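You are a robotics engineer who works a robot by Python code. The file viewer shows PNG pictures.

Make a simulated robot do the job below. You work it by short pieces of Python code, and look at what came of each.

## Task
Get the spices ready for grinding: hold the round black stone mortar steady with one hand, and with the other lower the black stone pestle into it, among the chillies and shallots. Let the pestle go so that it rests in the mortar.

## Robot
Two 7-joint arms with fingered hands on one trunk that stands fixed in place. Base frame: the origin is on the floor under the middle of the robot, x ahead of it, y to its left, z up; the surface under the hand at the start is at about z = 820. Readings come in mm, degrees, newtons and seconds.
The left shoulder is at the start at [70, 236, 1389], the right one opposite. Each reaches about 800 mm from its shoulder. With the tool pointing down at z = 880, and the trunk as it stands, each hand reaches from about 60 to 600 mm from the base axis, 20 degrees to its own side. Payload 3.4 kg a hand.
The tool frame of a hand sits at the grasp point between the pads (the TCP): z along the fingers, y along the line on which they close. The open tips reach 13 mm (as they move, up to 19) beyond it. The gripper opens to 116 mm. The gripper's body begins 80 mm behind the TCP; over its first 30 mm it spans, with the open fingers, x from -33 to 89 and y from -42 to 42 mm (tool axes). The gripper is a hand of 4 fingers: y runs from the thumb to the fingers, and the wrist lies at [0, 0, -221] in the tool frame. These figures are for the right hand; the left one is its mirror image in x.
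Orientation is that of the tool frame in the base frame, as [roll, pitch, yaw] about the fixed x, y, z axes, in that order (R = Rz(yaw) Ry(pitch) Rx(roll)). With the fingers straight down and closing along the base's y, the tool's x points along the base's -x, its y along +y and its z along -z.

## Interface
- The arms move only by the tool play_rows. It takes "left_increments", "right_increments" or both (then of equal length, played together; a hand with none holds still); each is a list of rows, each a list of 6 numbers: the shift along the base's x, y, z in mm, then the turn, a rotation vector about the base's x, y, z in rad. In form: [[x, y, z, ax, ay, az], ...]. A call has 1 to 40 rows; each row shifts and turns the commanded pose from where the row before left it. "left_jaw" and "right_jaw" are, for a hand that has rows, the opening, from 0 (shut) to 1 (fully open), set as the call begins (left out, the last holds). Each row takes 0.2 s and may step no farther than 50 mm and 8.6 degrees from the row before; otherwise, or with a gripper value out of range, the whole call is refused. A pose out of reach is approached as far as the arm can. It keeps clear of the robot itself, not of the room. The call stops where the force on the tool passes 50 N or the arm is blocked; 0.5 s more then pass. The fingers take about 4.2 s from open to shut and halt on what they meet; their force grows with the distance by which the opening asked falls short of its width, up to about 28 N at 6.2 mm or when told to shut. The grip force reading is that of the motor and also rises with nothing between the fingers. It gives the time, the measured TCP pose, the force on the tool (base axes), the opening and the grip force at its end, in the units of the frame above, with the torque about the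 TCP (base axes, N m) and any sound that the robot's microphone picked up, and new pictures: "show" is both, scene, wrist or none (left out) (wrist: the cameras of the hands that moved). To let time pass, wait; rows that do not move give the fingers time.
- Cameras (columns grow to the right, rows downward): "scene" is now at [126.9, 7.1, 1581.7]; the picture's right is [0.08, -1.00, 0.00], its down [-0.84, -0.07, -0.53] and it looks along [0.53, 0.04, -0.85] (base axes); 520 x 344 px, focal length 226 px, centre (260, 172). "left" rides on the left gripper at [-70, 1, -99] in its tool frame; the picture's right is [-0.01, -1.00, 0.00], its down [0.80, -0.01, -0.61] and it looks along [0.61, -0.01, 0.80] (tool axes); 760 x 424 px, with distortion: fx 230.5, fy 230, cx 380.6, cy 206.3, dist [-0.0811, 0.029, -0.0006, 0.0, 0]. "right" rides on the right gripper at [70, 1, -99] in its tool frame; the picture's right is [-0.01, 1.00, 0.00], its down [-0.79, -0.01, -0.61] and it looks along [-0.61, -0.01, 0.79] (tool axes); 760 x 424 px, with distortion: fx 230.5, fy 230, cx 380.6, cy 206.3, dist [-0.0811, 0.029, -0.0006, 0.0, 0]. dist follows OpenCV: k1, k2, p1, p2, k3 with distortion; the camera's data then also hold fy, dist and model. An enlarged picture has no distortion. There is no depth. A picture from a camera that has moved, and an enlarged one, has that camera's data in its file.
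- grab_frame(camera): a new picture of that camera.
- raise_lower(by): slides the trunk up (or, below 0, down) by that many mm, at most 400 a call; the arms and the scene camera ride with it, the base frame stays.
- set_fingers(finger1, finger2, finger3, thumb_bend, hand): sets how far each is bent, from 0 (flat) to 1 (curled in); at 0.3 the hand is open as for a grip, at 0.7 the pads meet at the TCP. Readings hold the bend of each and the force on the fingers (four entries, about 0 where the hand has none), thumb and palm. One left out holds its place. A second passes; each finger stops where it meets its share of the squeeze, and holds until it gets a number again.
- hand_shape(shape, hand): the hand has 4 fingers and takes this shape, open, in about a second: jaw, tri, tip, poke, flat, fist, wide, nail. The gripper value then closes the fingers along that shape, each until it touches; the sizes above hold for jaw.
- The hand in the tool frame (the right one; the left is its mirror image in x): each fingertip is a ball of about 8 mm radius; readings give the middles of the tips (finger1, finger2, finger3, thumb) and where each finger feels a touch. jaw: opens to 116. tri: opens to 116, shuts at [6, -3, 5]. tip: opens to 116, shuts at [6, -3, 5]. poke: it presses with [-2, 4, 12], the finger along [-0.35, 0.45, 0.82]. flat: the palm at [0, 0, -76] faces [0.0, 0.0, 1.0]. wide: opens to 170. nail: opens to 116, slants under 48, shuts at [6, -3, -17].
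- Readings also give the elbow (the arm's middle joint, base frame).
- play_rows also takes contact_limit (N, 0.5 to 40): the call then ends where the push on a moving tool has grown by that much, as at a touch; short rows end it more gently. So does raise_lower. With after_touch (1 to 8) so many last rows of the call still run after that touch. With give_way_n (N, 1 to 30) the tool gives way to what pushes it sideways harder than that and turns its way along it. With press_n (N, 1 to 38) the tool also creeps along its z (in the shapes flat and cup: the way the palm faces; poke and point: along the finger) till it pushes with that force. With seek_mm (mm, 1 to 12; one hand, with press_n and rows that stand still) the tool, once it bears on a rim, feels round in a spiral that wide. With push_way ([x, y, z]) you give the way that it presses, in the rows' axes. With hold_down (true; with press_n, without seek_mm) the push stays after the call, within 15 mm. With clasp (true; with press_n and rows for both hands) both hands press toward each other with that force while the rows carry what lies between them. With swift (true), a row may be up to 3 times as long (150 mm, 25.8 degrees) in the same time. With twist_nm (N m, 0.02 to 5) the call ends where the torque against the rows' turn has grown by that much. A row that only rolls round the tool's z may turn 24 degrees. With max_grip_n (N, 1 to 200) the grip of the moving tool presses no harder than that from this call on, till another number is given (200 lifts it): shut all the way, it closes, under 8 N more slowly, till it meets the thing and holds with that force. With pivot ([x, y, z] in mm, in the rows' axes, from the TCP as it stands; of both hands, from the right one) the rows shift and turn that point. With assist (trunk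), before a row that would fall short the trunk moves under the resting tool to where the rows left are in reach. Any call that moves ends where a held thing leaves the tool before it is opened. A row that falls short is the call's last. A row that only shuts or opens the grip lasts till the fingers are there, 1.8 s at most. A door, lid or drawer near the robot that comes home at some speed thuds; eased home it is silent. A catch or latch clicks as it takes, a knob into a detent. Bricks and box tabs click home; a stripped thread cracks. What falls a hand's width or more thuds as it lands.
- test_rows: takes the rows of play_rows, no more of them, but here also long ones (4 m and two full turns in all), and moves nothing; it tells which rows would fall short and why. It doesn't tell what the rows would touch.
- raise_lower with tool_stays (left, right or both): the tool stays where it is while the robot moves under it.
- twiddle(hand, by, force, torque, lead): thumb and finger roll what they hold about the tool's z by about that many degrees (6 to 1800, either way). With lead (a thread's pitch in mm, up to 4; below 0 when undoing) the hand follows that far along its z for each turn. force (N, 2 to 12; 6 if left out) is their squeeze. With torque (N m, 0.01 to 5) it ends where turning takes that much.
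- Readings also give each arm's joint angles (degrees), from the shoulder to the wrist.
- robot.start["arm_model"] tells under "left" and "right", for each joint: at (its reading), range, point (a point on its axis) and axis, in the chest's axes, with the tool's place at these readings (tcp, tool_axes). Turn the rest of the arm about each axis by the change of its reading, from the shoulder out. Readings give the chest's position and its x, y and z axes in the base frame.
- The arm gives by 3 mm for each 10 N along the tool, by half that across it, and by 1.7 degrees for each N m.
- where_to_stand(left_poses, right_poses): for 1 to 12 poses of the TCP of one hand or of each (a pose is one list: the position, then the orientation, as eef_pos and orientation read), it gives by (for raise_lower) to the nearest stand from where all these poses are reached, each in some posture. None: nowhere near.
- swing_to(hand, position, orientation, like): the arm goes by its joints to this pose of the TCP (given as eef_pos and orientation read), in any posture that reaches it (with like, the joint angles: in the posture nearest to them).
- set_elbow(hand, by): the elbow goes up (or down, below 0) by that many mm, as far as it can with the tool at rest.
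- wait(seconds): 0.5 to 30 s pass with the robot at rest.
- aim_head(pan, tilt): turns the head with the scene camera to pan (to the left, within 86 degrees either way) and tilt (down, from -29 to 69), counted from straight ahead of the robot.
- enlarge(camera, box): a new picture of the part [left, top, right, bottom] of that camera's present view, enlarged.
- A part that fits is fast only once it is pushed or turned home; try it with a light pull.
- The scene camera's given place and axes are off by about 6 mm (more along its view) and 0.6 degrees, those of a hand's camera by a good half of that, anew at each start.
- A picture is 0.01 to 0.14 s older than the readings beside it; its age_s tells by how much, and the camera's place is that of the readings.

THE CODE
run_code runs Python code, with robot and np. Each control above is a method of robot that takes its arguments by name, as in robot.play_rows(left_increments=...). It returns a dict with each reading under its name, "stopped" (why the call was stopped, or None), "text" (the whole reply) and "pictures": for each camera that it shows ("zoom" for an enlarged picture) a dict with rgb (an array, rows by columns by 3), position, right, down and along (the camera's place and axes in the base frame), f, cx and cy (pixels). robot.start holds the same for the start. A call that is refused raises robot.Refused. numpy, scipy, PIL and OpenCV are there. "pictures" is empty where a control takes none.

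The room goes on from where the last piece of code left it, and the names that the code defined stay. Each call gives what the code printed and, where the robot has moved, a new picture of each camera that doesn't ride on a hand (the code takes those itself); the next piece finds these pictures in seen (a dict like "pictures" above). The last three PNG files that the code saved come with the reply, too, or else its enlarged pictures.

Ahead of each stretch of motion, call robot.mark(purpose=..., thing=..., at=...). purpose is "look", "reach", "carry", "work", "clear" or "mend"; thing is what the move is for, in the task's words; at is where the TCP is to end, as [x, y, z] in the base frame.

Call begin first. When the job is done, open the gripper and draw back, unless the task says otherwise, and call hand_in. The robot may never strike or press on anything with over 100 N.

Request:
begin()

```text
The code runs in /workdir/runs/start0.
time: 0.0
left_eef_pos: [414.4, 221.8, 1166.8]
left_orientation: [179.9, -0.1, 180.0]
left_ft_force: [-0.2, -0.4, 0.5]
left_torque: [-0.01, -0.01, 0.0]
left_gripper_width: 115.6
left_finger_force: 0.1
left_shape: jaw
left_bend: [0.3, 0.3, 0.3, 0.3]
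left_finger forces: [0.0, 0.1, 0.0, 0.0, 0.0, 0.0]
left_fingertips: [[-18.9, 66.3, 5.1], [18.9, 65.8, 5.8], [19.4, -65.8, 4.8], [-19.6, -66.5, 4.7]]
left_joint angles: [67.7, 59.2, -65.0, 119.5, -97.2, 100.3, -32.8]
left_elbow: [224.1, 459.6, 1337.0]
right_eef_pos: [549.2, -151.0, 1118.4]
right_orientation: [-180.0, -0.1, 180.0]
right_ft_force: [0.6, -0.2, 0.1]
right_torque: [-0.01, 0.01, -0.01]
right_gripper_width: 115.8
right_finger_force: 0.0
right_shape: jaw
right_bend: [0.3, 0.3, 0.3, 0.3]
right_finger forces: [0.0, 0.0, 0.0, 0.1, 0.1, 0.1]
right_fingertips: [[18.4, 66.2, 5.2], [-19.2, 66.3, 5.1], [-19.0, -65.8, 5.5], [18.8, -65.6, 4.4]]
right_joint angles: [49.8, 12.8, -32.2, 77.9, 35.6, -115.1, -59.3]
right_elbow: [290.4, -282.4, 1232.1]
trunk travel left (down, up): [-896.0, 44.0]
chest position: [3.5, -0.3, 1389.2]
chest axes: [[1.0, -0.0004, -0.0029], [0.0004, 1.0, -0.0006], [0.0029, 0.0006, 1.0]]
head pan, tilt: [4.8, 57.5]
at 0 s; pictures: scene
```

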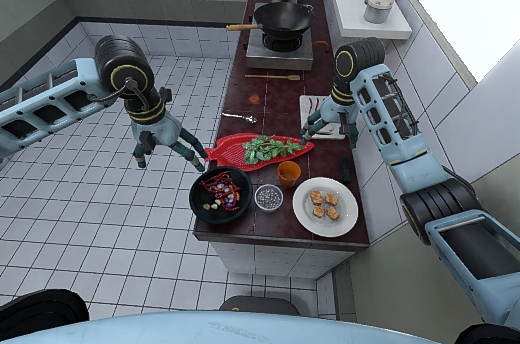

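```python
from PIL import Image
import json
def save(p,name,scale=1):
    im=Image.fromarray(np.asarray(p['rgb']).astype('uint8'))
    if scale!=1: im=im.resize((int(im.width*scale),int(im.height*scale)),Image.LANCZOS)
    im.save(name)
print(robot.start.keys())
s=robot.grab_frame(camera='scene')['pictures']['scene']
print({k:v for k,v in s.items() if k!='rgb'})
z1=robot.enlarge(camera='scene',box=[170,110,390,256])['pictures']['zoom']
print({k:v for k,v in z1.items() if k!='rgb'},z1['rgb'].shape)
save(z1,'z1.png')
z2=robot.enlarge(camera='scene',box=[305,135,392,193])['pictures']['zoom']
save(z2,'z2.png')
z3=robot.enlarge(camera='scene',box=[175,160,275,230])['pictures']['zoom']
save(z3,'z3.png')
print(robot.start['arm_model'])
```

```text
dict_keys(['stopped', 'text', 'time', 'left_eef_pos', 'left_orientation', 'left_ft_force', 'left_torque', 'left_gripper_width', 'left_finger_force', 'left_shape', 'left_bend', 'left_finger forces', 'left_fingertips', 'left_joint angles', 'left_elbow', 'right_eef_pos', 'right_orientation', 'right_ft_force', 'right_torque', 'right_gripper_width', 'right_finger_force', 'right_shape', 'right_bend', 'right_finger forces', 'right_fingertips', 'right_joint angles', 'right_elbow', 'trunk travel left (down, up)', 'chest position', 'chest axes', 'head pan, tilt', 'pictures', 'arm_model'])
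{'position': array([ 126.9,    7.1, 1581.7]), 'right': array([ 8.370e-02, -9.965e-01,  4.000e-04]), 'down': array([-0.8423, -0.071 , -0.5342]), 'along': array([ 0.5324,  0.0444, -0.8453]), 'f': 226.1, 'cx': 260.0, 'cy': 172.0, 'age_s': 0.032}
{'position': array([ 126.9,    7.1, 1581.7]), 'right': array([ 8.370e-02, -9.965e-01,  4.000e-04]), 'down': array([-0.8423, -0.071 , -0.5342]), 'along': array([ 0.5324,  0.0444, -0.8453]), 'f': 532.7, 'cx': 212.9, 'cy': 146.1, 'age_s': 0.032} (344, 520, 3)
{'left': {'at': [67.71, 59.18, -64.98, 119.5, -97.2, 100.27, -32.78], 'range': [[-66.0, 170.0], [-23.0, 147.0], [-147.0, 147.0], [2.0, 144.0], [-164.0, 164.0], [-115.0, 115.0], [-172.0, 172.0]], 'point': [[65.9, 168.3, 0.4], [65.9, 235.2, 0.4], [104.9, 305.7, -15.4], [221.0, 456.8, -49.4], [296.9, 391.4, -35.3], [406.8, 220.7, 2.0], [407.0, 220.7, -53.0]], 'axis': [[0.0, -1.0, -0.0006], [0.3766, -0.0006, 0.9264], [-0.4746, -0.8589, 0.1924], [-0.0049, -0.2161, -0.9764], [-0.5323, 0.8271, -0.1804], [0.8405, 0.5418, 0.0042], [-0.0047, -0.0005, 1.0]], 'slides': [False, False, False, False, False, False, False], 'tcp': [407.8, 220.8, -219.5], 'tool_axes': [[-1.0, -0.0005, -0.0047], [-0.0005, 1.0, 0.0005], [0.0047, 0.0005, -1.0]]}, 'right': {'at': [49.81, 12.77, -32.17, 77.87, 35.6, -115.13, -59.32], 'range': [[-66.0, 170.0], [-23.0, 147.0], [-147.0, 147.0], [2.0, 144.0], [-164.0, 164.0], [-115.0, 115.0], [-172.0, 172.0]], 'point': [[65.9, -170.0, 0.2], [65.9, -236.9, 0.1], [127.2, -255.0, -51.3], [288.4, -282.4, -155.0], [381.0, -246.9, -134.5], [541.4, -151.8, -46.1], [541.6, -151.8, -101.1]], 'axis': [[0.0, -1.0, -0.0006], [-0.6431, 0.0005, -0.7658], [0.7468, -0.2206, -0.6274], [0.1992, -0.8258, 0.5275], [0.7772, 0.461, 0.4282], [0.5094, -0.8605, 0.0017], [0.0043, 0.0005, -1.0]], 'slides':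 [False, False, False, False, False, False, False], 'tcp': [542.3, -151.7, -267.5], 'tool_axes': [[-1.0, 0.0009, -0.0043], [0.0009, 1.0, 0.0005], [0.0043, 0.0005, -1.0]]}}
at 0 s; pictures: z1.png, z2.png, z3.png
```

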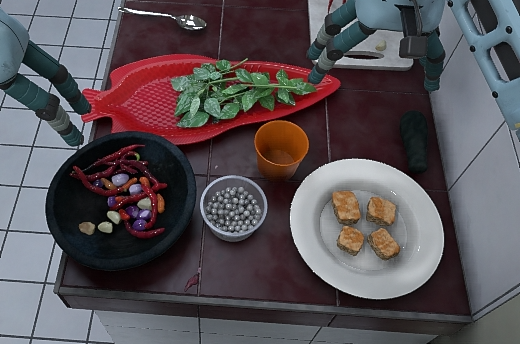

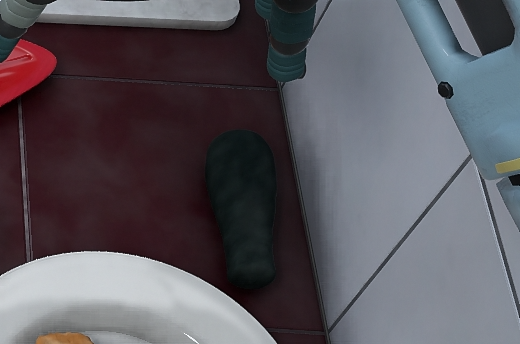

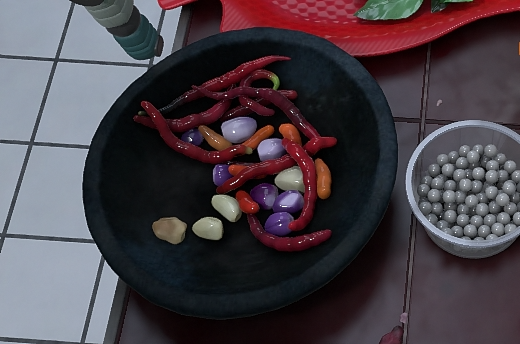

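```python
L0=robot.grab_frame(camera='left')['pictures']['left']
R0=robot.grab_frame(camera='right')['pictures']['right']
for p in (L0,R0): print({k:v for k,v in p.items() if k!='rgb'})
save(L0,'L0.png',1.5);save(R0,'R0.png',1.5); save(s,'s.png',2.2)
import cv2
def ray(p,u,v):
    if 'dist' in p and p['dist'] is not None:
        K=np.array([[p['f'],0,p['cx']],[0,p.get('fy',p['f']),p['cy']],[0,0,1]])
        x,y=cv2.undistortPointsIter(np.array([[[u,v]]],float),K,np.array(p['dist'],float),None,None,(3,100,1e-9))[0,0]
    else:
        x=(u-p['cx'])/p['f'];y=(v-p['cy'])/p['f']
    d=np.array(p['along'])+x*np.array(p['right'])+y*np.array(p['down'])
    return np.array(p['position'],float),d/np.linalg.norm(d)
def atz(p,u,v,z):
    o,d=ray(p,u,v);return o+d*(z-o[2])/d[2]
def proj(p,P):
    q=np.array(P,float)-p['position'];x=q@p['right']/(q@p['along']);y=q@p['down']/(q@p['along'])
    if 'dist' in p and p['dist'] is not None:
        k1,k2,p1,p2,k3=p['dist'];r2=x*x+y*y;f=1+k1*r2+k2*r2**2+k3*r2**3
        x,y=x*f+2*p1*x*y+p2*(r2+2*x*x),y*f+p1*(r2+2*y*y)+2*p2*x*y
    return np.array([p['cx']+p['f']*x,p['cy']+p.get('fy',p['f'])*y])
def tri(*obs):
    A=np.zeros((3,3));b=np.zeros(3);rs=[ray(*o) for o in obs]
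    for o,d in rs:
        M=np.eye(3)-np.outer(d,d);A+=M;b+=M@o
    P=np.linalg.solve(A,b)
    return P,[np.linalg.norm(np.cross(P-o,d)) for o,d in rs]
np.set_printoptions(precision=1,suppress=True)
for u,v in [(240,130),(207,170),(276,170),(226,270),(276,270),(252,290)]: print(atz(z2,u,v,840))
print('wall',atz(z2,281,88,820),atz(z2,327,333,820))
for u,v in [(83,190),(397,150),(260,28),(210,319)]: print(atz(z3,u,v,870))
```

```text
{'position': array([ 484.9,  223. , 1265.6]), 'right': array([ 8.8e-03, -1.0e+00,  9.0e-04]), 'down': array([-0.7933, -0.0064,  0.6088]), 'along': array([-0.6087, -0.0061, -0.7933]), 'f': 230.5, 'cx': 380.6, 'cy': 206.3, 'fy': 230.0, 'dist': array([-0.0811,  0.029 , -0.0006,  0.    ,  0.    ]), 'model': 'radial', 'age_s': 0.03}
{'position': array([ 479.3, -149.9, 1216.6]), 'right': array([9.500e-03, 9.999e-01, 6.000e-04]), 'down': array([ 0.7945, -0.0079,  0.6072]), 'along': array([ 0.6071, -0.0053, -0.7946]), 'f': 230.5, 'cx': 380.6, 'cy': 206.3, 'fy': 230.0, 'dist': array([-0.0811,  0.029 , -0.0006,  0.    ,  0.    ]), 'model': 'radial', 'age_s': 0.043}
[ 695.  -291.6  840. ]
[ 659.6 -265.7  840. ]
[ 663.5 -311.8  840. ]
[ 582.3 -269.8  840. ]
[ 584.9 -301.7  840. ]
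[ 568.8 -284.6  840. ]
wall [ 750.5 -333.3  820. ] [ 552.9 -336.3  820. ]
[445.6 280.6 870. ]
[495.8  63.1 870. ]
[592.2 179.  870. ]
[360.6 173.5 870. ]
at 0 s; pictures: L0.png, R0.png, s.png
```

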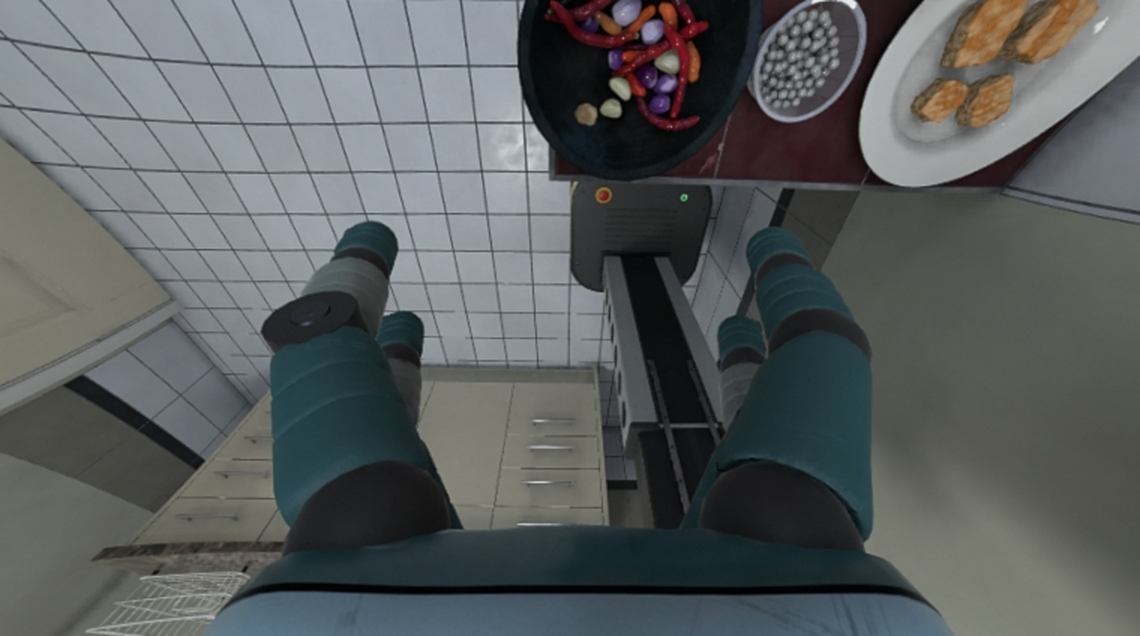

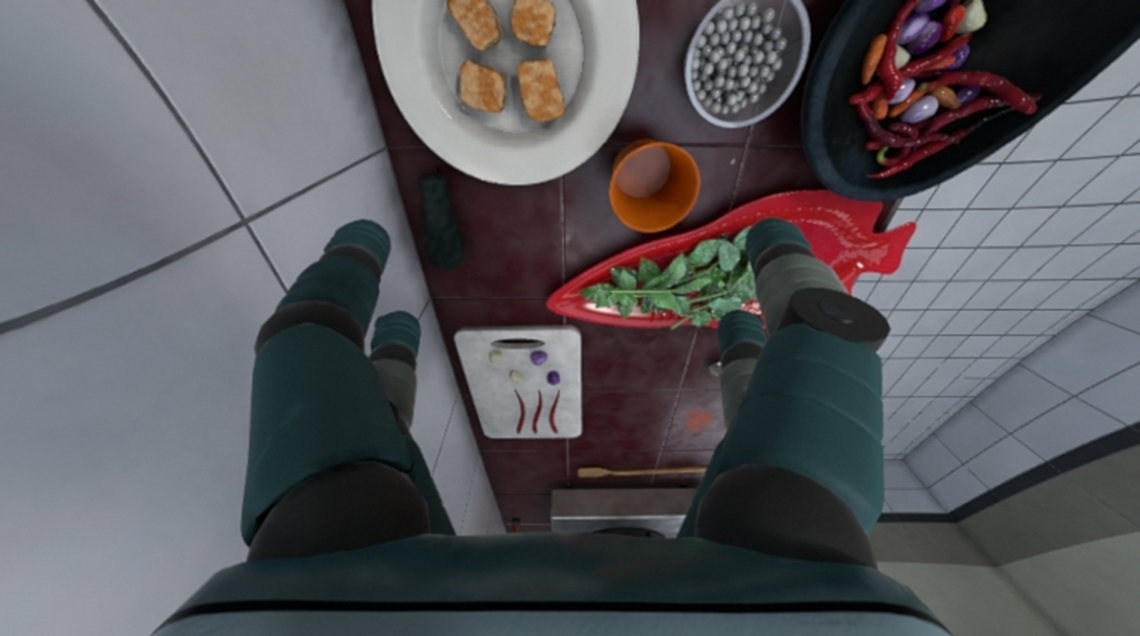

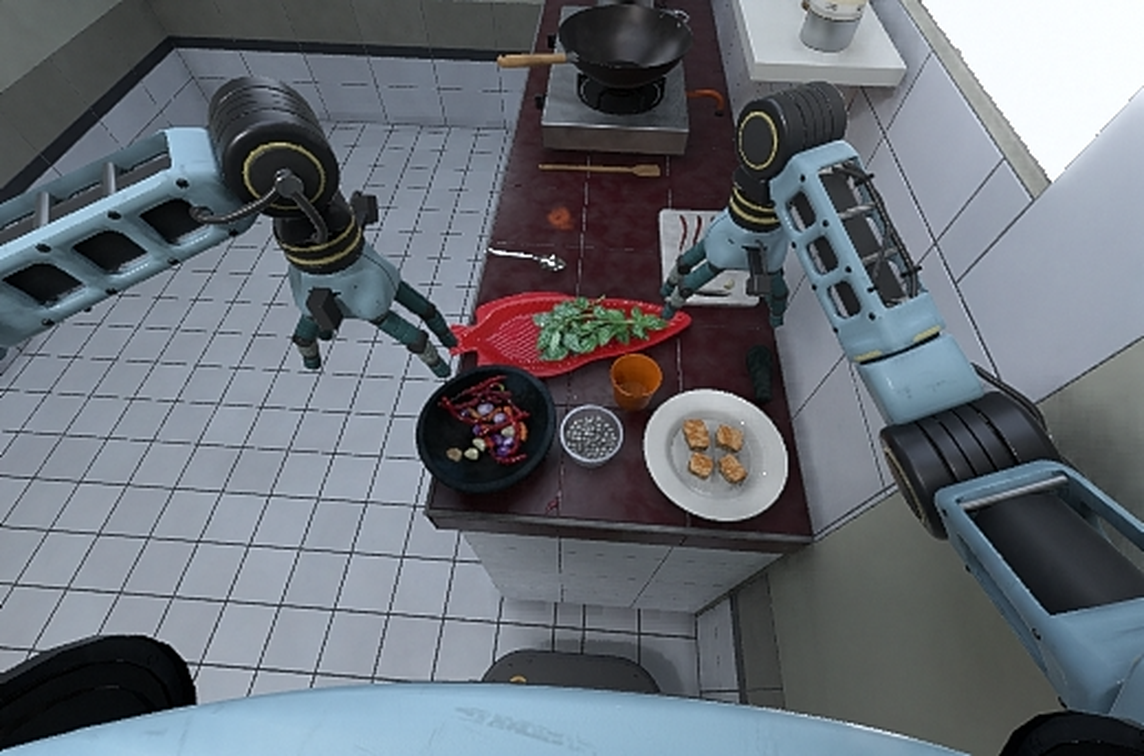

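```python
def gam(p,name,g=0.55,scale=1):
    a=(255*(np.asarray(p['rgb'])/255.)**g).astype('uint8'); save({'rgb':a},name,scale)
rz1=robot.enlarge(camera='right',box=[215,85,395,205])['pictures']['zoom']
rz2=robot.enlarge(camera='right',box=[500,0,760,150])['pictures']['zoom']
lz1=robot.enlarge(camera='left',box=[320,0,560,140])['pictures']['zoom']
for p in (rz1,rz2,lz1): print({k:v for k,v in p.items() if k!='rgb'},p['rgb'].shape)
gam(rz1,'a.png');gam(rz2,'b.png');gam(lz1,'c.png')
```

```text
{'position': array([ 479.3, -149.9, 1216.6]), 'right': array([0., 1., 0.]), 'down': array([ 0.8, -0. ,  0.6]), 'along': array([ 0.6, -0. , -0.8]), 'f': 769.1, 'cx': 645.7, 'cy': 425.5, 'age_s': 0.043} (422, 760, 3)
{'position': array([ 479.3, -149.9, 1216.6]), 'right': array([0., 1., 0.]), 'down': array([ 0.8, -0. ,  0.6]), 'along': array([ 0.6, -0. , -0.8]), 'f': 598.6, 'cx': -272.3, 'cy': 567.3, 'age_s': 0.043} (422, 760, 3)
{'position': array([ 484.9,  223. , 1265.6]), 'right': array([ 0., -1.,  0.]), 'down': array([-0.8, -0. ,  0.6]), 'along': array([-0.6, -0. , -0.8]), 'f': 642.1, 'cx': 204.5, 'cy': 608.5, 'age_s': 0.03} (422, 760, 3)
at 0 s; pictures: a.png, b.png, c.png
```

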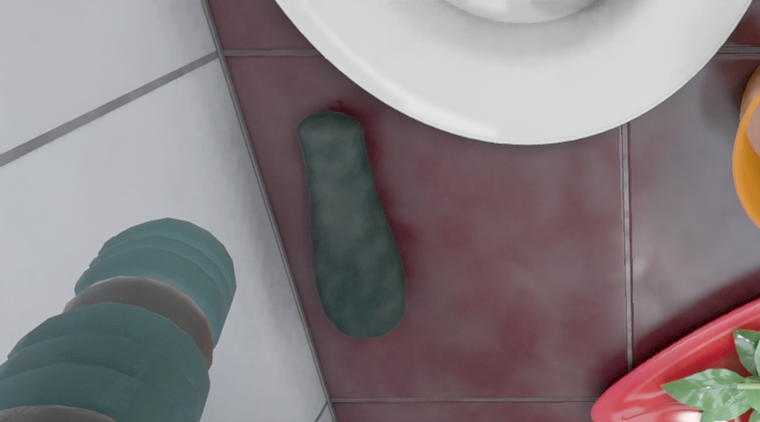

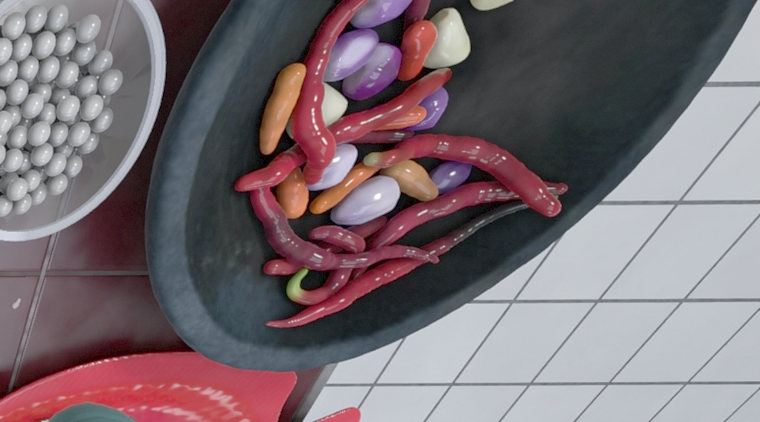

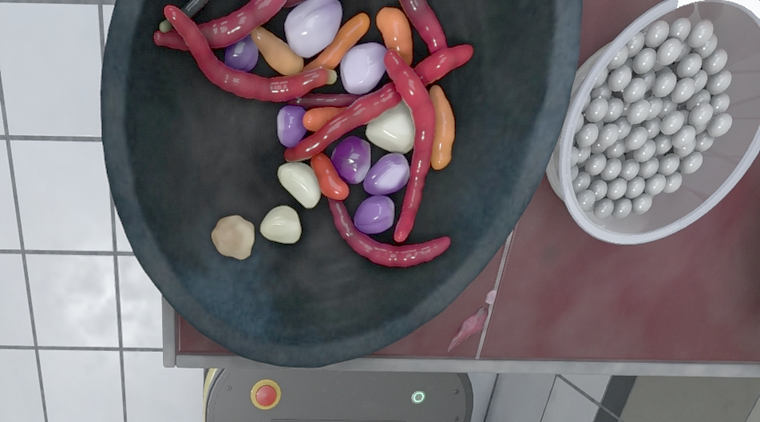

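```python
print('wall',tri((rz1,222,54),(z2,325,333)),tri((rz1,332,400),(z2,279,88)))
print('pestle far',tri((rz1,365,336),(z2,240,130)),'near',tri((rz1,328,113),(z2,252,290)))
for u,v in [(328,112),(297,130),(362,125),(310,200),(378,200),(314,270),(404,280),(365,337)]: print((u,v),atz(rz1,u,v,840))
print('wall at 820',atz(rz1,222,54,820),atz(rz1,332,400,820))
# spices
print('brown',tri((lz1,233,237),(z3,169,230)))
print('garlic',tri((lz1,281,224),(z3,208,228)))
print('garlic2',tri((lz1,299,184),(z3,226,207),(rz2,447,38)))
print('pale shallot',tri((lz1,313,25),(z3,239,129),(rz2,365,200)))
print('chilli tip',tri((lz1,170,12),(z3,144,104),(rz2,555,208)))
print('chilli tip2',tri((lz1,470,51),(z3,335,141),(rz2,237,186)))
print('chilli tip3',tri((lz1,448,241),(z3,330,233)))
print('chilli tip4',tri((rz2,268,324),(z3,290,58)))
from scipy.optimize import least_squares
rim=[(z3,u,v) for u,v in [(83,190),(397,150),(260,28),(100,127),(150,68),(200,40),(330,43),(375,85),(100,250),(140,295),(210,319)]]
rim+=[(lz1,u,v) for u,v in [(101,110),(115,5),(115,205),(160,292),(220,347),(295,367),(582,20),(560,130)]]
rim+=[(rz2,u,v) for u,v in [(146,230),(165,315),(215,360),(280,372),(350,360),(470,302),(600,203),(700,90)]]
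def res(q): return [np.linalg.norm(atz(p,u,v,q[2])[:2]-q[:2])-q[3] for p,u,v in rim]
r=least_squares(res,[470,170,870,112]);print(r.x,np.array(res(r.x)))
gam(z3,'a.png',0.45,2)
z4=robot.enlarge(camera='scene',box=[300,0,520,260])['pictures']['zoom'];save(z4,'b.png',2)
print('counter corner',tri((lz1,163,366),(z1,54,291)))
```

```text
wall (array([ 557.7, -344.6,  816.7]), [np.float64(7.44670564471352), np.float64(7.446705644713505)]) (array([ 723.9, -321.5,  861.4]), [np.float64(8.35753781084275), np.float64(8.35753781084287)])
pestle far (array([ 695.7, -299.3,  844.4]), [np.float64(8.801076836492435), np.float64(8.801076836492335)]) near (array([ 587.5, -303.6,  811.6]), [np.float64(7.228244569811668), np.float64(7.228244569811757)])
(328, 112) [ 580.2 -299.9  840. ]
(297, 130) [ 588.3 -316.8  840. ]
(362, 125) [ 586.3 -285.3  840. ]
(310, 200) [ 622.5 -320.   840. ]
(378, 200) [ 622.9 -285.8  840. ]
(314, 270) [ 660.9 -328.4  840. ]
(404, 280) [ 667.2 -281.6  840. ]
(365, 337) [ 702.4 -310.8  840. ]
wall at 820 [ 558.8 -351.2  820. ] [ 760.  -350.8  820. ]
brown (array([428.6, 211.7, 858.6]), [np.float64(6.228670164761375), np.float64(6.228670164761418)])
garlic (array([434.3, 185.5, 855.4]), [np.float64(6.581019939416115), np.float64(6.5810199394160644)])
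garlic2 (array([453.9, 177.2, 853.4]), [np.float64(6.047953932962479), np.float64(6.938962093567313), np.float64(2.6868856131849896)])
pale shallot (array([516.6, 177.6, 856.7]), [np.float64(6.5773571782044185), np.float64(7.972936893354947), np.float64(2.771163187594795)])
chilli tip (array([517.5, 244. , 883.9]), [np.float64(6.829077407116292), np.float64(8.030094804739884), np.float64(3.3687057082348404)])
chilli tip2 (array([508.3, 103.7, 864.9]), [np.float64(6.18648468740676), np.float64(8.218305146488635), np.float64(3.499034262814837)])
chilli tip3 (array([429.6,  97.5, 875.9]), [np.float64(5.974335633623442), np.float64(5.974335633623404)])
chilli tip4 (array([576.5, 155.4, 860.4]), [np.float64(3.3004503897362047), np.float64(3.300450389736251)])
[479.  165.1 875.9 114.6] [  4.2 -11.2  -4.5  -0.2  -3.7  -4.5  -5.6 -10.1   5.6   7.3   6.   -7.2
  -7.2  -6.6  -5.9  -3.   -2.6   4.7   1.1   2.5   5.6   7.6   8.2   7.4
   4.    4.2   3.8]
counter corner (array([345.1, 254. , 810.3]), [np.float64(4.2805073528285185), np.float64(4.28050735282853)])
at 0 s; pictures: a.png, b.png
```

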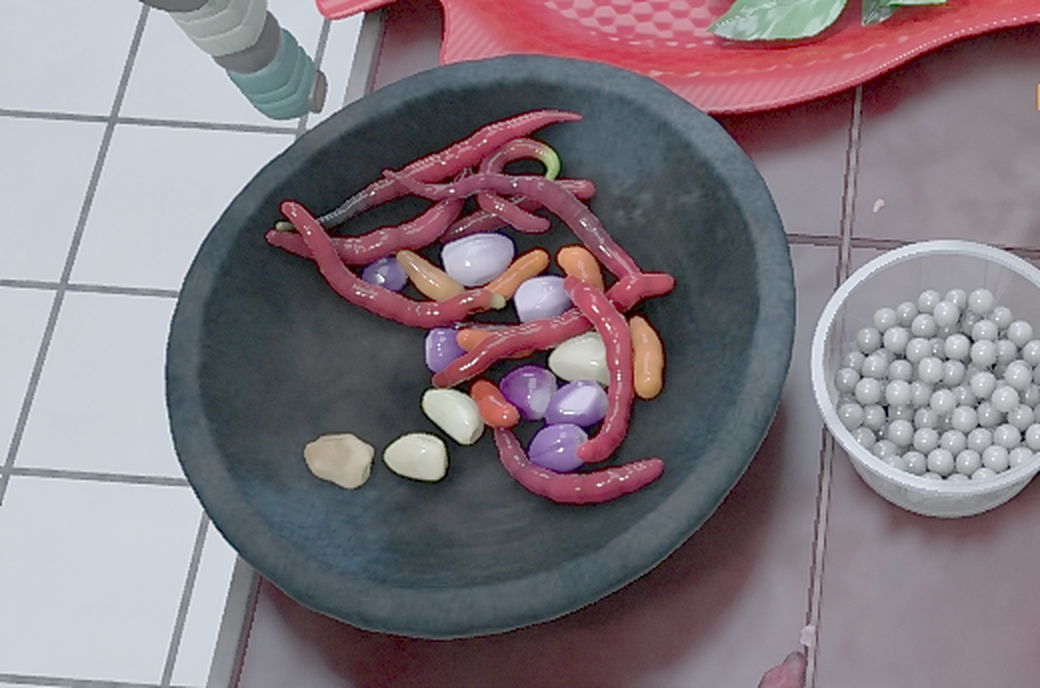

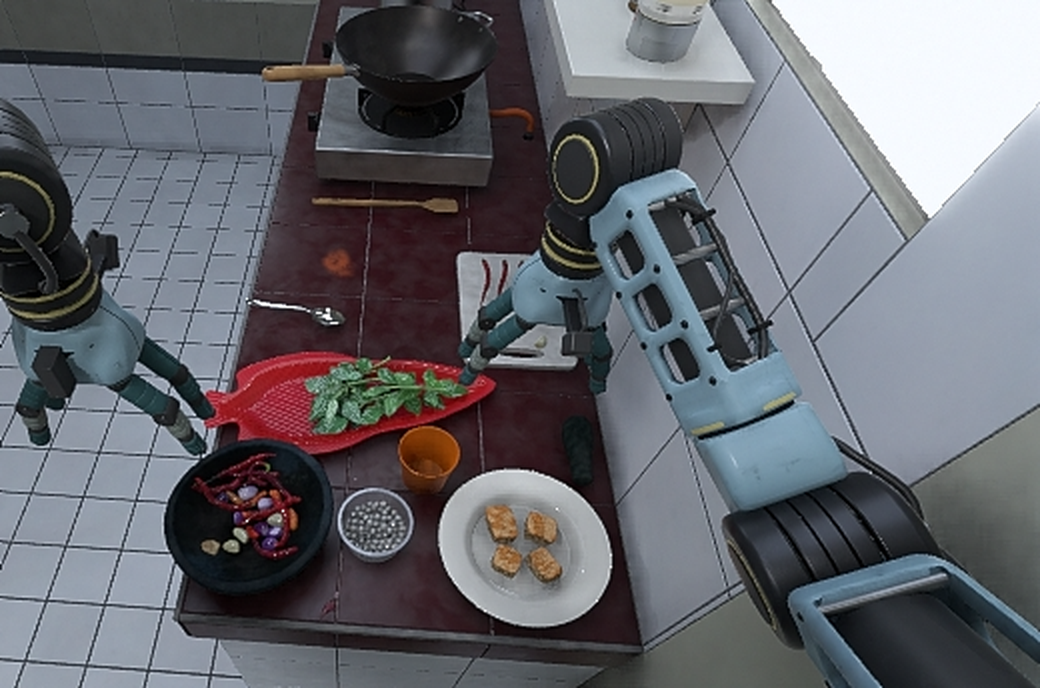

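```python
from scipy.spatial.transform import Rotation as Rot
from PIL import ImageDraw
def Rm(o): return Rot.from_euler('xyz',o,degrees=True)
def tips(st,h): return np.array(st[h+'_eef_pos'])+Rm(st[h+'_orientation']).apply(np.array(st[h+'_fingertips']))
def overlay(p,pts,name,g=0.7,scale=2,rad=8):
    a=(255*(np.asarray(p['rgb'])/255.)**g).astype('uint8');im=Image.fromarray(a);im=im.resize((int(im.width*scale),int(im.height*scale)),Image.LANCZOS)
    d=ImageDraw.Draw(im)
    for P in pts:
        v=np.array(P)-p['position'];v/=np.linalg.norm(v);e1=np.cross(v,[0.3,0.9,0.1]);e1/=np.linalg.norm(e1);e2=np.cross(v,e1)
        c=[tuple((proj(p,P+rad*(np.cos(t)*e1+np.sin(t)*e2)))*scale) for t in np.linspace(0,2*np.pi,25)]
        d.line(c,fill=(255,255,0))
    im.save(name)
st=robot.start
za=robot.enlarge(camera='scene',box=[120,120,220,186])['pictures']['zoom']
zb=robot.enlarge(camera='scene',box=[280,100,380,166])['pictures']['zoom']
overlay(za,tips(st,'left'),'a.png');overlay(zb,tips(st,'right'),'b.png');overlay(R0,tips(st,'right'),'c.png',scale=1.6)
```

```text
at 0 s; pictures: a.png, b.png, c.png
```

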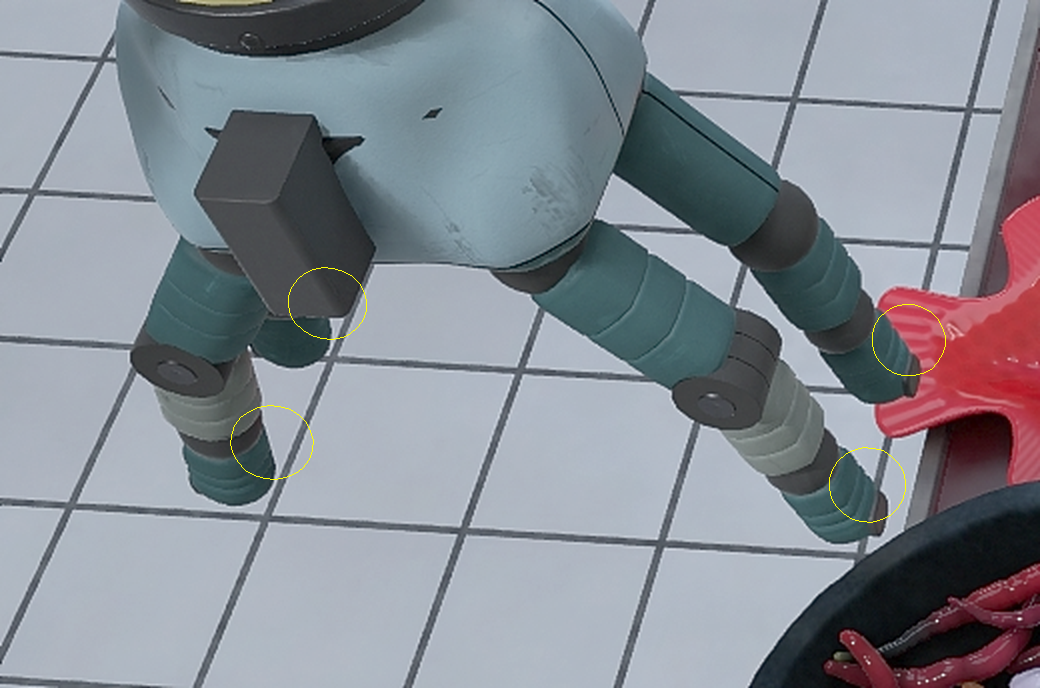

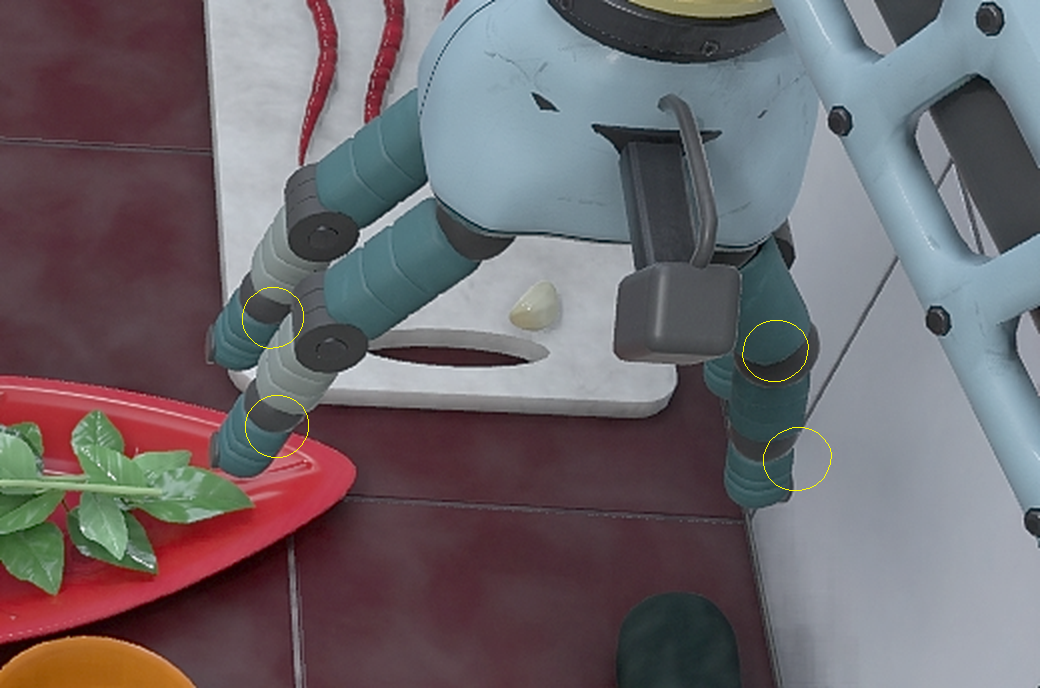

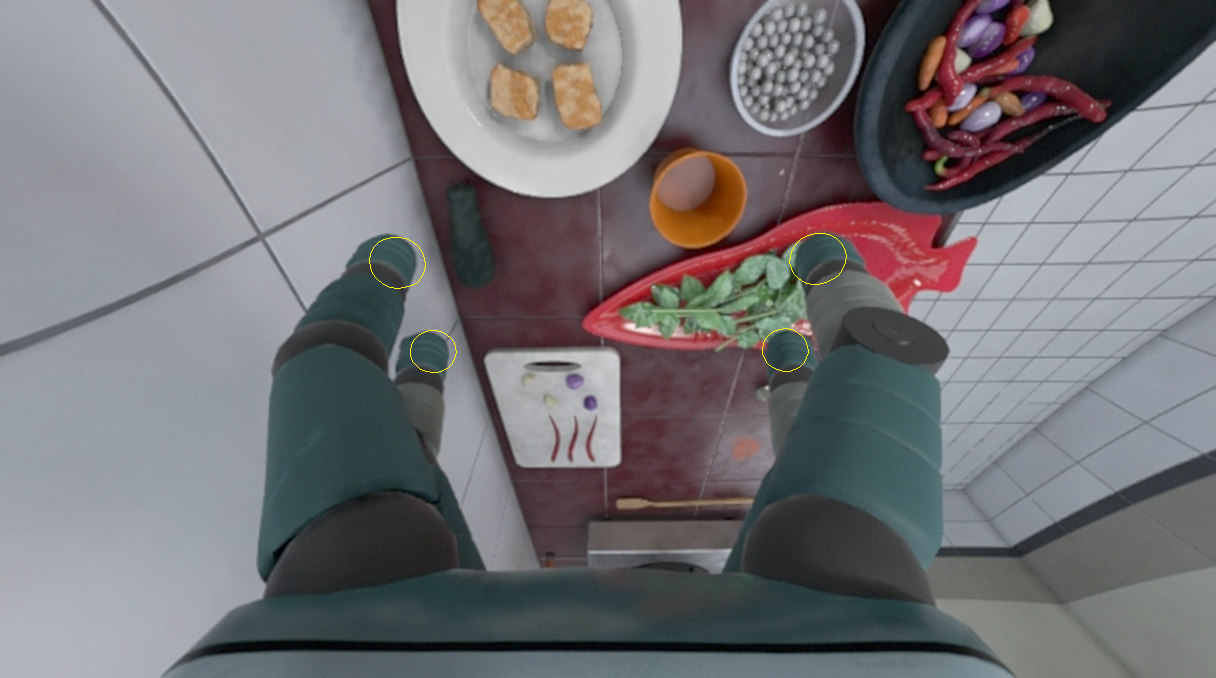

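```python
tl=tips(st,'left');tr=tips(st,'right')
print(tl,tr)
known=[('s',za,(291/2,332/2),tl[0]),('s',za,(232/2,468/2),tl[1]),('s',za,(838/2,508/2),tl[2]),('s',za,(878/2,366/2),tl[3]),
       ('s',zb,(245/2,447/2),tr[0]),('s',zb,(240/2,340/2),tr[1]),('s',zb,(736/2,371/2),tr[2]),('s',zb,(758/2,477/2),tr[3]),
       ('r',R0,(388/1.6,260/1.6),tr[3]),('r',R0,(425/1.6,352/1.6),tr[2]),('r',R0,(824/1.6,258/1.6),tr[0]),('r',R0,(789/1.6,351/1.6),tr[1])]
tracks=[[('r',rz1,(222,54)),('s',z2,(325,333))],[('r',rz1,(332,400)),('s',z2,(279,88))],
 [('l',lz1,(233,237)),('s',z3,(169.5,230))],[('l',lz1,(281,224)),('s',z3,(208,228))],
 [('l',lz1,(299,184)),('s',z3,(226,207)),('r',rz2,(447,38))],[('l',lz1,(313,25)),('s',z3,(239,129)),('r',rz2,(365,200))],
 [('l',lz1,(170,12)),('s',z3,(144,104)),('r',rz2,(555,208))],[('l',lz1,(470,51)),('s',z3,(335,141)),('r',rz2,(237,186))],
 [('l',lz1,(448,241)),('s',z3,(330,233))],[('r',rz2,(268,324)),('s',z3,(290,58))],
 [('r',rz2,(43,273)),('s',z3,(423,121))],[('r',rz2,(17,303)),('s',z3,(439.5,103))],[('l',lz1,(491,297)),('s',z3,(404,317))]]
flat=[0,1,10,11,12]
def corr(p,c):
    q=dict(p);R=Rot.from_rotvec(np.radians(c[3:]))
    q['position']=p['position']+c[:3]
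    for k in('right','down','along'):q[k]=R.apply(p[k])
    return q
P0=np.array([tri(*[(p,*uv) for _,p,uv in t])[0] for t in tracks])
def rr(x):
    C={'s':x[:6],'l':x[6:12],'r':x[12:18]};P=x[19:].reshape(-1,3);out=[]
    for k,sg in(('s',1),('l',.55),('r',.55)): out+=list(C[k][:3]/(5*sg))+list(C[k][3:]/(.5*sg))
    for k,p,uv,X in known:
        o,d=ray(corr(p,C[k]),*uv);out+=list(np.cross(X-o,d)/2.0)
    for t,X in zip(tracks,P):
        for k,p,uv in t:
            o,d=ray(corr(p,C[k]),*uv);out+=list(np.cross(X-o,d)/.7)
    out+=list((P[flat,2]-x[18])/1.)+[(x[18]-820)/4]
    return np.array(out)
r=least_squares(rr,np.r_[np.zeros(18),820,P0.ravel()]);x=r.x
np.set_printoptions(precision=2)
C={'s':x[:6],'l':x[6:12],'r':x[12:18]};print(C,x[18],r.cost);print(x[19:].reshape(-1,3))
cz1,cz2,cz3,cz4=[corr(p,C['s']) for p in(z1,z2,z3,z4)];crz1,crz2,cR0=[corr(p,C['r']) for p in(rz1,rz2,R0)];clz1=corr(lz1,C['l'])
mp={id(z3):cz3,id(lz1):clz1,id(rz2):crz2}
def res(q): return [np.linalg.norm(atz(mp[id(p)],u,v,q[2])[:2]-q[:2])-q[3] for p,u,v in rim]
r=least_squares(res,[470,170,870,112]);print(r.x,np.array(res(r.x)));MO=r.x
for u,v in [(328,112),(297,130),(362,125),(310,200),(378,200),(314,270),(404,280),(365,337)]: print((u,v),atz(crz1,u,v,840))
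for u,v in [(240,130),(207,170),(276,170),(226,270),(276,270),(252,290)]: print(atz(cz2,u,v,840))
print('inner rim',[np.linalg.norm(atz(cz3,u/2,v/2,MO[2]+3)[:2]-MO[:2]) for u,v in[(203,370),(500,88),(757,290),(430,587)]])
```

```text
[[ 433.3  288.1 1161.8]
 [ 395.5  287.6 1161.1]
 [ 395.   156.  1161.9]
 [ 434.   155.3 1161.9]] [[ 530.8  -84.8 1113.2]
 [ 568.4  -84.7 1113.3]
 [ 568.2 -216.8 1112.9]
 [ 530.4 -216.6 1114. ]]
{'s': array([-0.23, -0.49,  0.88, -0.33, -0.56, -0.7 ]), 'l': array([-0.04,  0.86, -1.59,  0.05, -0.06,  0.36]), 'r': array([ 1.66,  0.81, -2.91, -0.08,  0.08,  0.13])} 821.2973245700006 8.618463420099161
[[ 559.4  -348.31  821.22]
 [ 759.05 -347.79  821.39]
 [ 433.36  207.49  864.57]
 [ 439.11  181.8   859.87]
 [ 457.34  173.1   856.41]
 [ 519.53  173.52  859.35]
 [ 520.23  239.28  887.07]
 [ 511.46  100.14  866.66]
 [ 434.63   94.07  875.73]
 [ 574.25  141.5   876.74]
 [ 559.18   39.3   820.92]
 [ 576.05   27.84  821.41]
 [ 397.62   40.93  821.63]]
[483.54 161.59 877.42 113.74] [-1.05 -4.44  1.92 -3.35 -3.11 -0.9   2.78 -1.65 -0.32  1.99  2.33 -2.22
 -3.96 -0.63  0.42  2.52  1.26 -1.59 -4.25  0.46  2.11  3.09  3.19  2.32
 -0.38  1.19  2.29]
(328, 112) [ 580.96 -298.21  840.  ]
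(297, 130) [ 589.   -314.97  840.  ]
(362, 125) [ 586.93 -283.71  840.  ]
(310, 200) [ 622.98 -318.07  840.  ]
(378, 200) [ 623.22 -284.09  840.  ]
(314, 270) [ 661.01 -326.3   840.  ]
(404, 280) [ 667.15 -279.79  840.  ]
(365, 337) [ 702.14 -308.66  840.  ]
[ 704.71 -306.82  840.  ]
[ 668.87 -280.    840.  ]
[ 672.45 -326.75  840.  ]
[ 590.21 -282.89  840.  ]
[ 592.66 -315.16  840.  ]
[ 576.43 -297.62  840.  ]
inner rim [np.float64(99.20150795052874), np.float64(98.955964793651), np.float64(96.42077521439883), np.float64(99.58885554595588)]
at 0 s; pictures: none, as the robot has not moved
```

```python
z5=robot.enlarge(camera='scene',box=[290,140,520,344])['pictures']['zoom'];gam(z5,'a.png',0.7,2)
lz2=robot.enlarge(camera='left',box=[460,60,760,300])['pictures']['zoom'];gam(lz2,'b.png',0.7,1.4)
czb=corr(zb,C['s'])
Rr=Rm(st['right_orientation'])
P,e=tri((czb,330/2,347/2),(cR0,893/1.6,333/1.6));print('PIP hub tool',Rr.inv().apply(P-st['right_eef_pos']),e)
P,e=tri((czb,272/2,417/2),(cR0,830/1.6,280/1.6));print('DIP tool',Rr.inv().apply(P-st['right_eef_pos']),e)
DOWN=Rm([180,0,180])
def ori(roll,pitch,yaw): return Rot.from_euler('z',yaw,degrees=True)*Rot.from_euler('y',-pitch,degrees=True)*Rot.from_euler('x',-roll,degrees=True)*DOWN
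for pit in (5,8,10,12,15):
    Rg=ori(17,pit,-3);print(pit,Rg.apply([0,0,1]),robot.where_to_stand(right_poses=[[650,-299,852]+list(Rg.as_euler('xyz',degrees=True))])['text'])
Rg=ori(17,10,-3)
print(robot.test_rows(right_increments=[list(np.array([620,-250,1050])-st['right_eef_pos'])+list((Rg*Rr.inv()).as_rotvec())]))
```

```text
PIP hub tool [ 27.94  53.79 -43.92] [np.float64(0.17375682686412813), np.float64(0.17375682686423852)]
DIP tool [19.99 61.27 -9.55] [np.float64(0.3144970935386171), np.float64(0.31449709353820504)]
5 [ 0.07 -0.3  -0.95] by: None
8 [ 0.12 -0.3  -0.95] by: None
10 [ 0.15 -0.3  -0.94] by: -300.0
12 [ 0.18 -0.3  -0.94] by: -300.0
15 [ 0.23 -0.3  -0.92] by: -300.0
{'stopped': None, 'text': 'every row is in reach\nright fingertips at the last pose, as now bent (base frame): [[607.0, -188.0, 1024.0], [644.0, -190.0, 1030.0], [631.0, -315.0, 1068.0], [594.0, -313.0, 1062.0]]', 'every row is in reach': '', 'right fingertips at the last pose, as now bent (base frame)': [[607.0, -188.0, 1024.0], [644.0, -190.0, 1030.0], [631.0, -315.0, 1068.0], [594.0, -313.0, 1062.0]], 'pictures': {}}
at 0 s; pictures: scene, a.png, b.png
```

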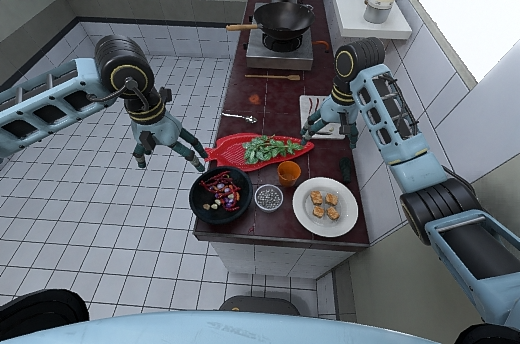

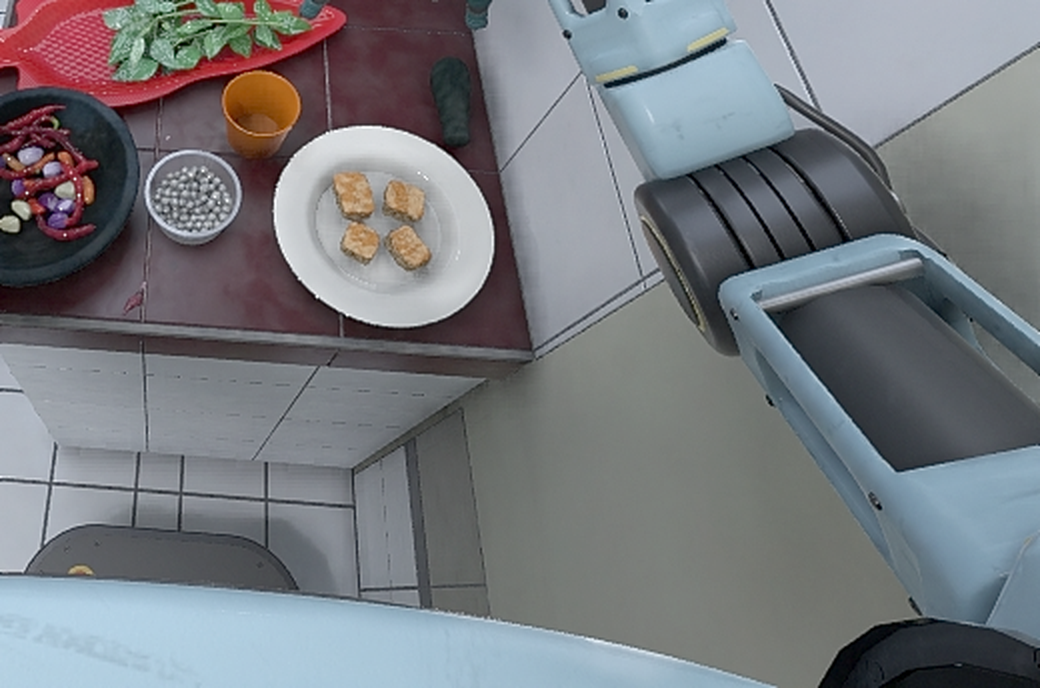

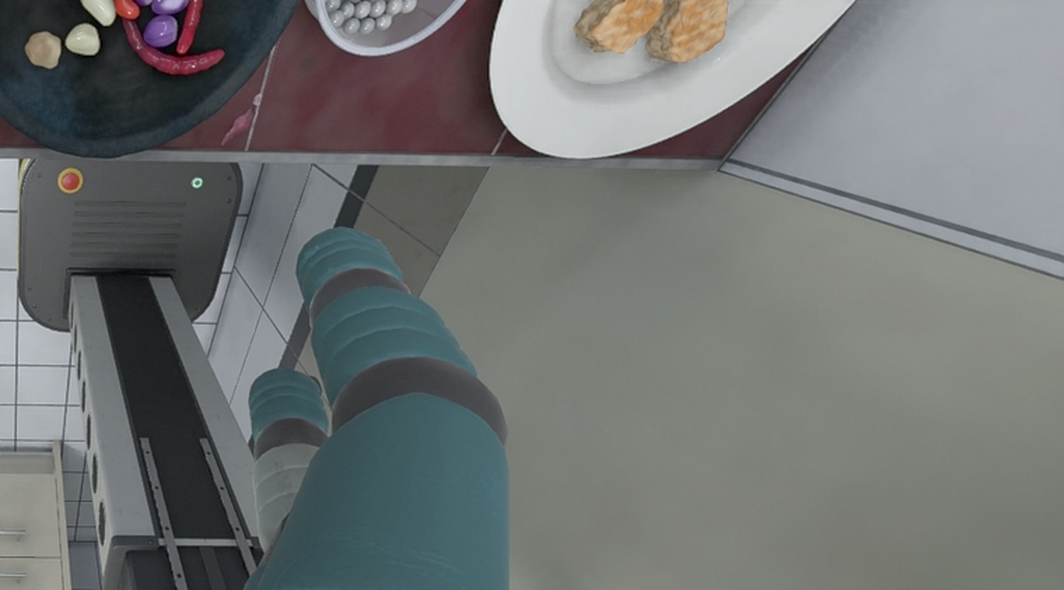

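```python
cz5=corr(z5,C['s']);clz2=corr(lz2,C['l'])
print('baseboard',atz(cz5,405/2,445/2,0),atz(cz5,420/2,605/2,0),atz(clz2,360/1.4,166/1.4,0),atz(clz2,278/1.4,368/1.4,0))
print('cab corner',atz(cz5,354/2,470/2,0),'counter corner',atz(cz5,535/2,357/2,821),atz(clz2,720/1.4,170/1.4,821))
am=st['arm_model']
def fk(h,q,chest=None):
    m=am[h];R=Rot.identity();t=np.zeros(3);pts=[];axs=[]
    for i in range(7):
        p=R.apply(m['point'][i])+t;a=R.apply(m['axis'][i]);a/=np.linalg.norm(a);pts.append(p);axs.append(a)
        dR=Rot.from_rotvec(a*np.radians(q[i]-m['at'][i]));R=dR*R;t=dR.apply(t-p)+p
    tcp=R.apply(m['tcp'])+t;Rt=R*Rot.from_matrix(np.array(m['tool_axes']).T)
    Rc=Rot.from_matrix(np.array(st['chest axes']).T);c=np.array(st['chest position'] if chest is None else chest)
    return Rc.apply(tcp)+c,Rc*Rt,Rc.apply(pts)+c,Rc.apply(axs)
print(fk('right',st['right_joint angles'])[0])
def ik(h,P,R,q0,dz,ey=None):
    ch=np.array(st['chest position'])+[0,0,dz];rg=np.array(am[h]['range'])
    off=np.array(st[h+'_eef_pos'])-fk(h,st[h+'_joint angles'])[0]
    def f(q):
        p,Rt,pts,_=fk(h,q,ch)
        return np.r_[p+off-P,300*(Rt*R.inv()).as_rotvec(),0.003*(q-np.array(q0)),0 if ey is None else 0.1*(pts[3][1]-ey)]
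    r=least_squares(f,np.clip(q0,rg[:,0]+.1,rg[:,1]-.1),bounds=(rg[:,0],rg[:,1]));_,_,pts,ax=fk(h,r.x,ch)
    return r.x,np.linalg.norm(r.fun[:6]),pts[3],pts[5]
np.set_printoptions(precision=1,linewidth=160)
for dz in(-150,-200,-250,-300):
  for pit in (8,12,15):
    print(dz,pit,*ik('right',[650,-299,852],ori(17,pit,-3),st['right_joint angles'],dz,-260))
print('plate',[atz(cz5,u/2,v/2,845) for u,v in[(370,126),(494,240),(274,205),(400,327)]])
print('cup',tri((cz1,282,143),(cR0,655/1.5,187/1.5)),'tub',tri((cz1,234,206),(cR0,748/1.5,57/1.5)))
```

```text
baseboard [ 410.93 -450.88    0.  ] [ 152.14 -451.12    0.  ] [  96.2  -578.21    0.  ] [-506.   -573.14    0.  ]
cab corner [ 359.63 -349.96    0.  ] counter corner [ 353.85 -349.57  821.  ] [ 349.86 -354.56  821.  ]
[ 545.   -152.47 1120.14]
-150 8 [ 69.8  10.4 -76.9  20.9  54.8 -72.  -69.9] 0.051582515490021554 [ 328.8 -259.3 1150.8] [ 619.8 -234.3 1063.4]
-150 12 [ 53.2   6.9 -21.   37.5   1.6 -79.9 -76.2] 0.00026015924222139023 [ 303.8 -260.  1097.4] [ 605.3 -233.5 1060.9]
-150 15 [ 48.4   6.4 -16.2  44.7  -3.3 -80.  -76.6] 0.00023114666492937496 [ 291.6 -260.  1078.9] [ 594.5 -233.  1058.3]
-200 8 [ 58.6   6.9 -20.5  37.7   2.9 -88.9 -79.5] 0.000263587846164197 [ 316.2 -260.  1070.2] [ 619.8 -234.3 1063.4]
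-200 12 [ 52.3   6.3 -14.6  47.6  -3.3 -89.3 -80. ] 0.00022082125170283358 [ 302.  -260.  1044.5] [ 605.3 -233.5 1060.9]
-200 15 [ 48.6   6.1 -12.5  53.5  -5.7 -88.7 -79.9] 0.0001968048471742688 [ 292.2 -260.  1029.8] [ 594.5 -233.  1058.3]
-250 8 [ 59.6   6.4 -15.8  44.6  -1.  -97.  -82.4] 0.0002415038636107273 [ 318.5 -260.  1025.1] [ 619.8 -234.3 1063.4]
-250 12 [ 54.3   6.  -12.4  53.3  -4.8 -96.8 -82.6] 0.00020338355962390886 [ 307.2 -260.  1003.1] [ 605.3 -233.5 1060.9]
-250 15 [ 51.    5.9 -10.9  58.6  -6.5 -96.  -82.4] 0.0001844028431304721 [ 298.8 -260.   989.4] [ 594.5 -233.  1058.3]
-300 8 [  63.     6.2  -14.3   47.7   -2.1 -103.3  -84.5] 0.00023600344539657334 [ 325.  -260.   990.5] [ 619.8 -234.3 1063.4]
-300 12 [  58.2    6.   -11.5   55.9   -5.3 -103.   -84.6] 0.00020148061149477444 [ 315.7 -260.   969.3] [ 605.3 -233.5 1060.9]
-300 15 [  54.9    5.8  -10.2   61.2   -6.8 -102.3  -84.4] 0.00018405796385065763 [ 308.7 -260.   955.8] [ 594.5 -233.  1058.3]
plate [array([ 595.3, -200.5,  845. ]), array([ 465. , -318.8,  845. ]), array([488. , -90.9, 845. ]), array([ 366.2, -212.4,  845. ])]
cup (array([582. , -72.5, 896.2]), [np.float64(0.4435001196399809), np.float64(0.44350011964008784)]) tub (array([480.7,  -4.2, 873.4]), [np.float64(0.0015223905905151832), np.float64(0.0015223905904518287)])
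at 0 s; pictures: none, as the robot has not moved
```

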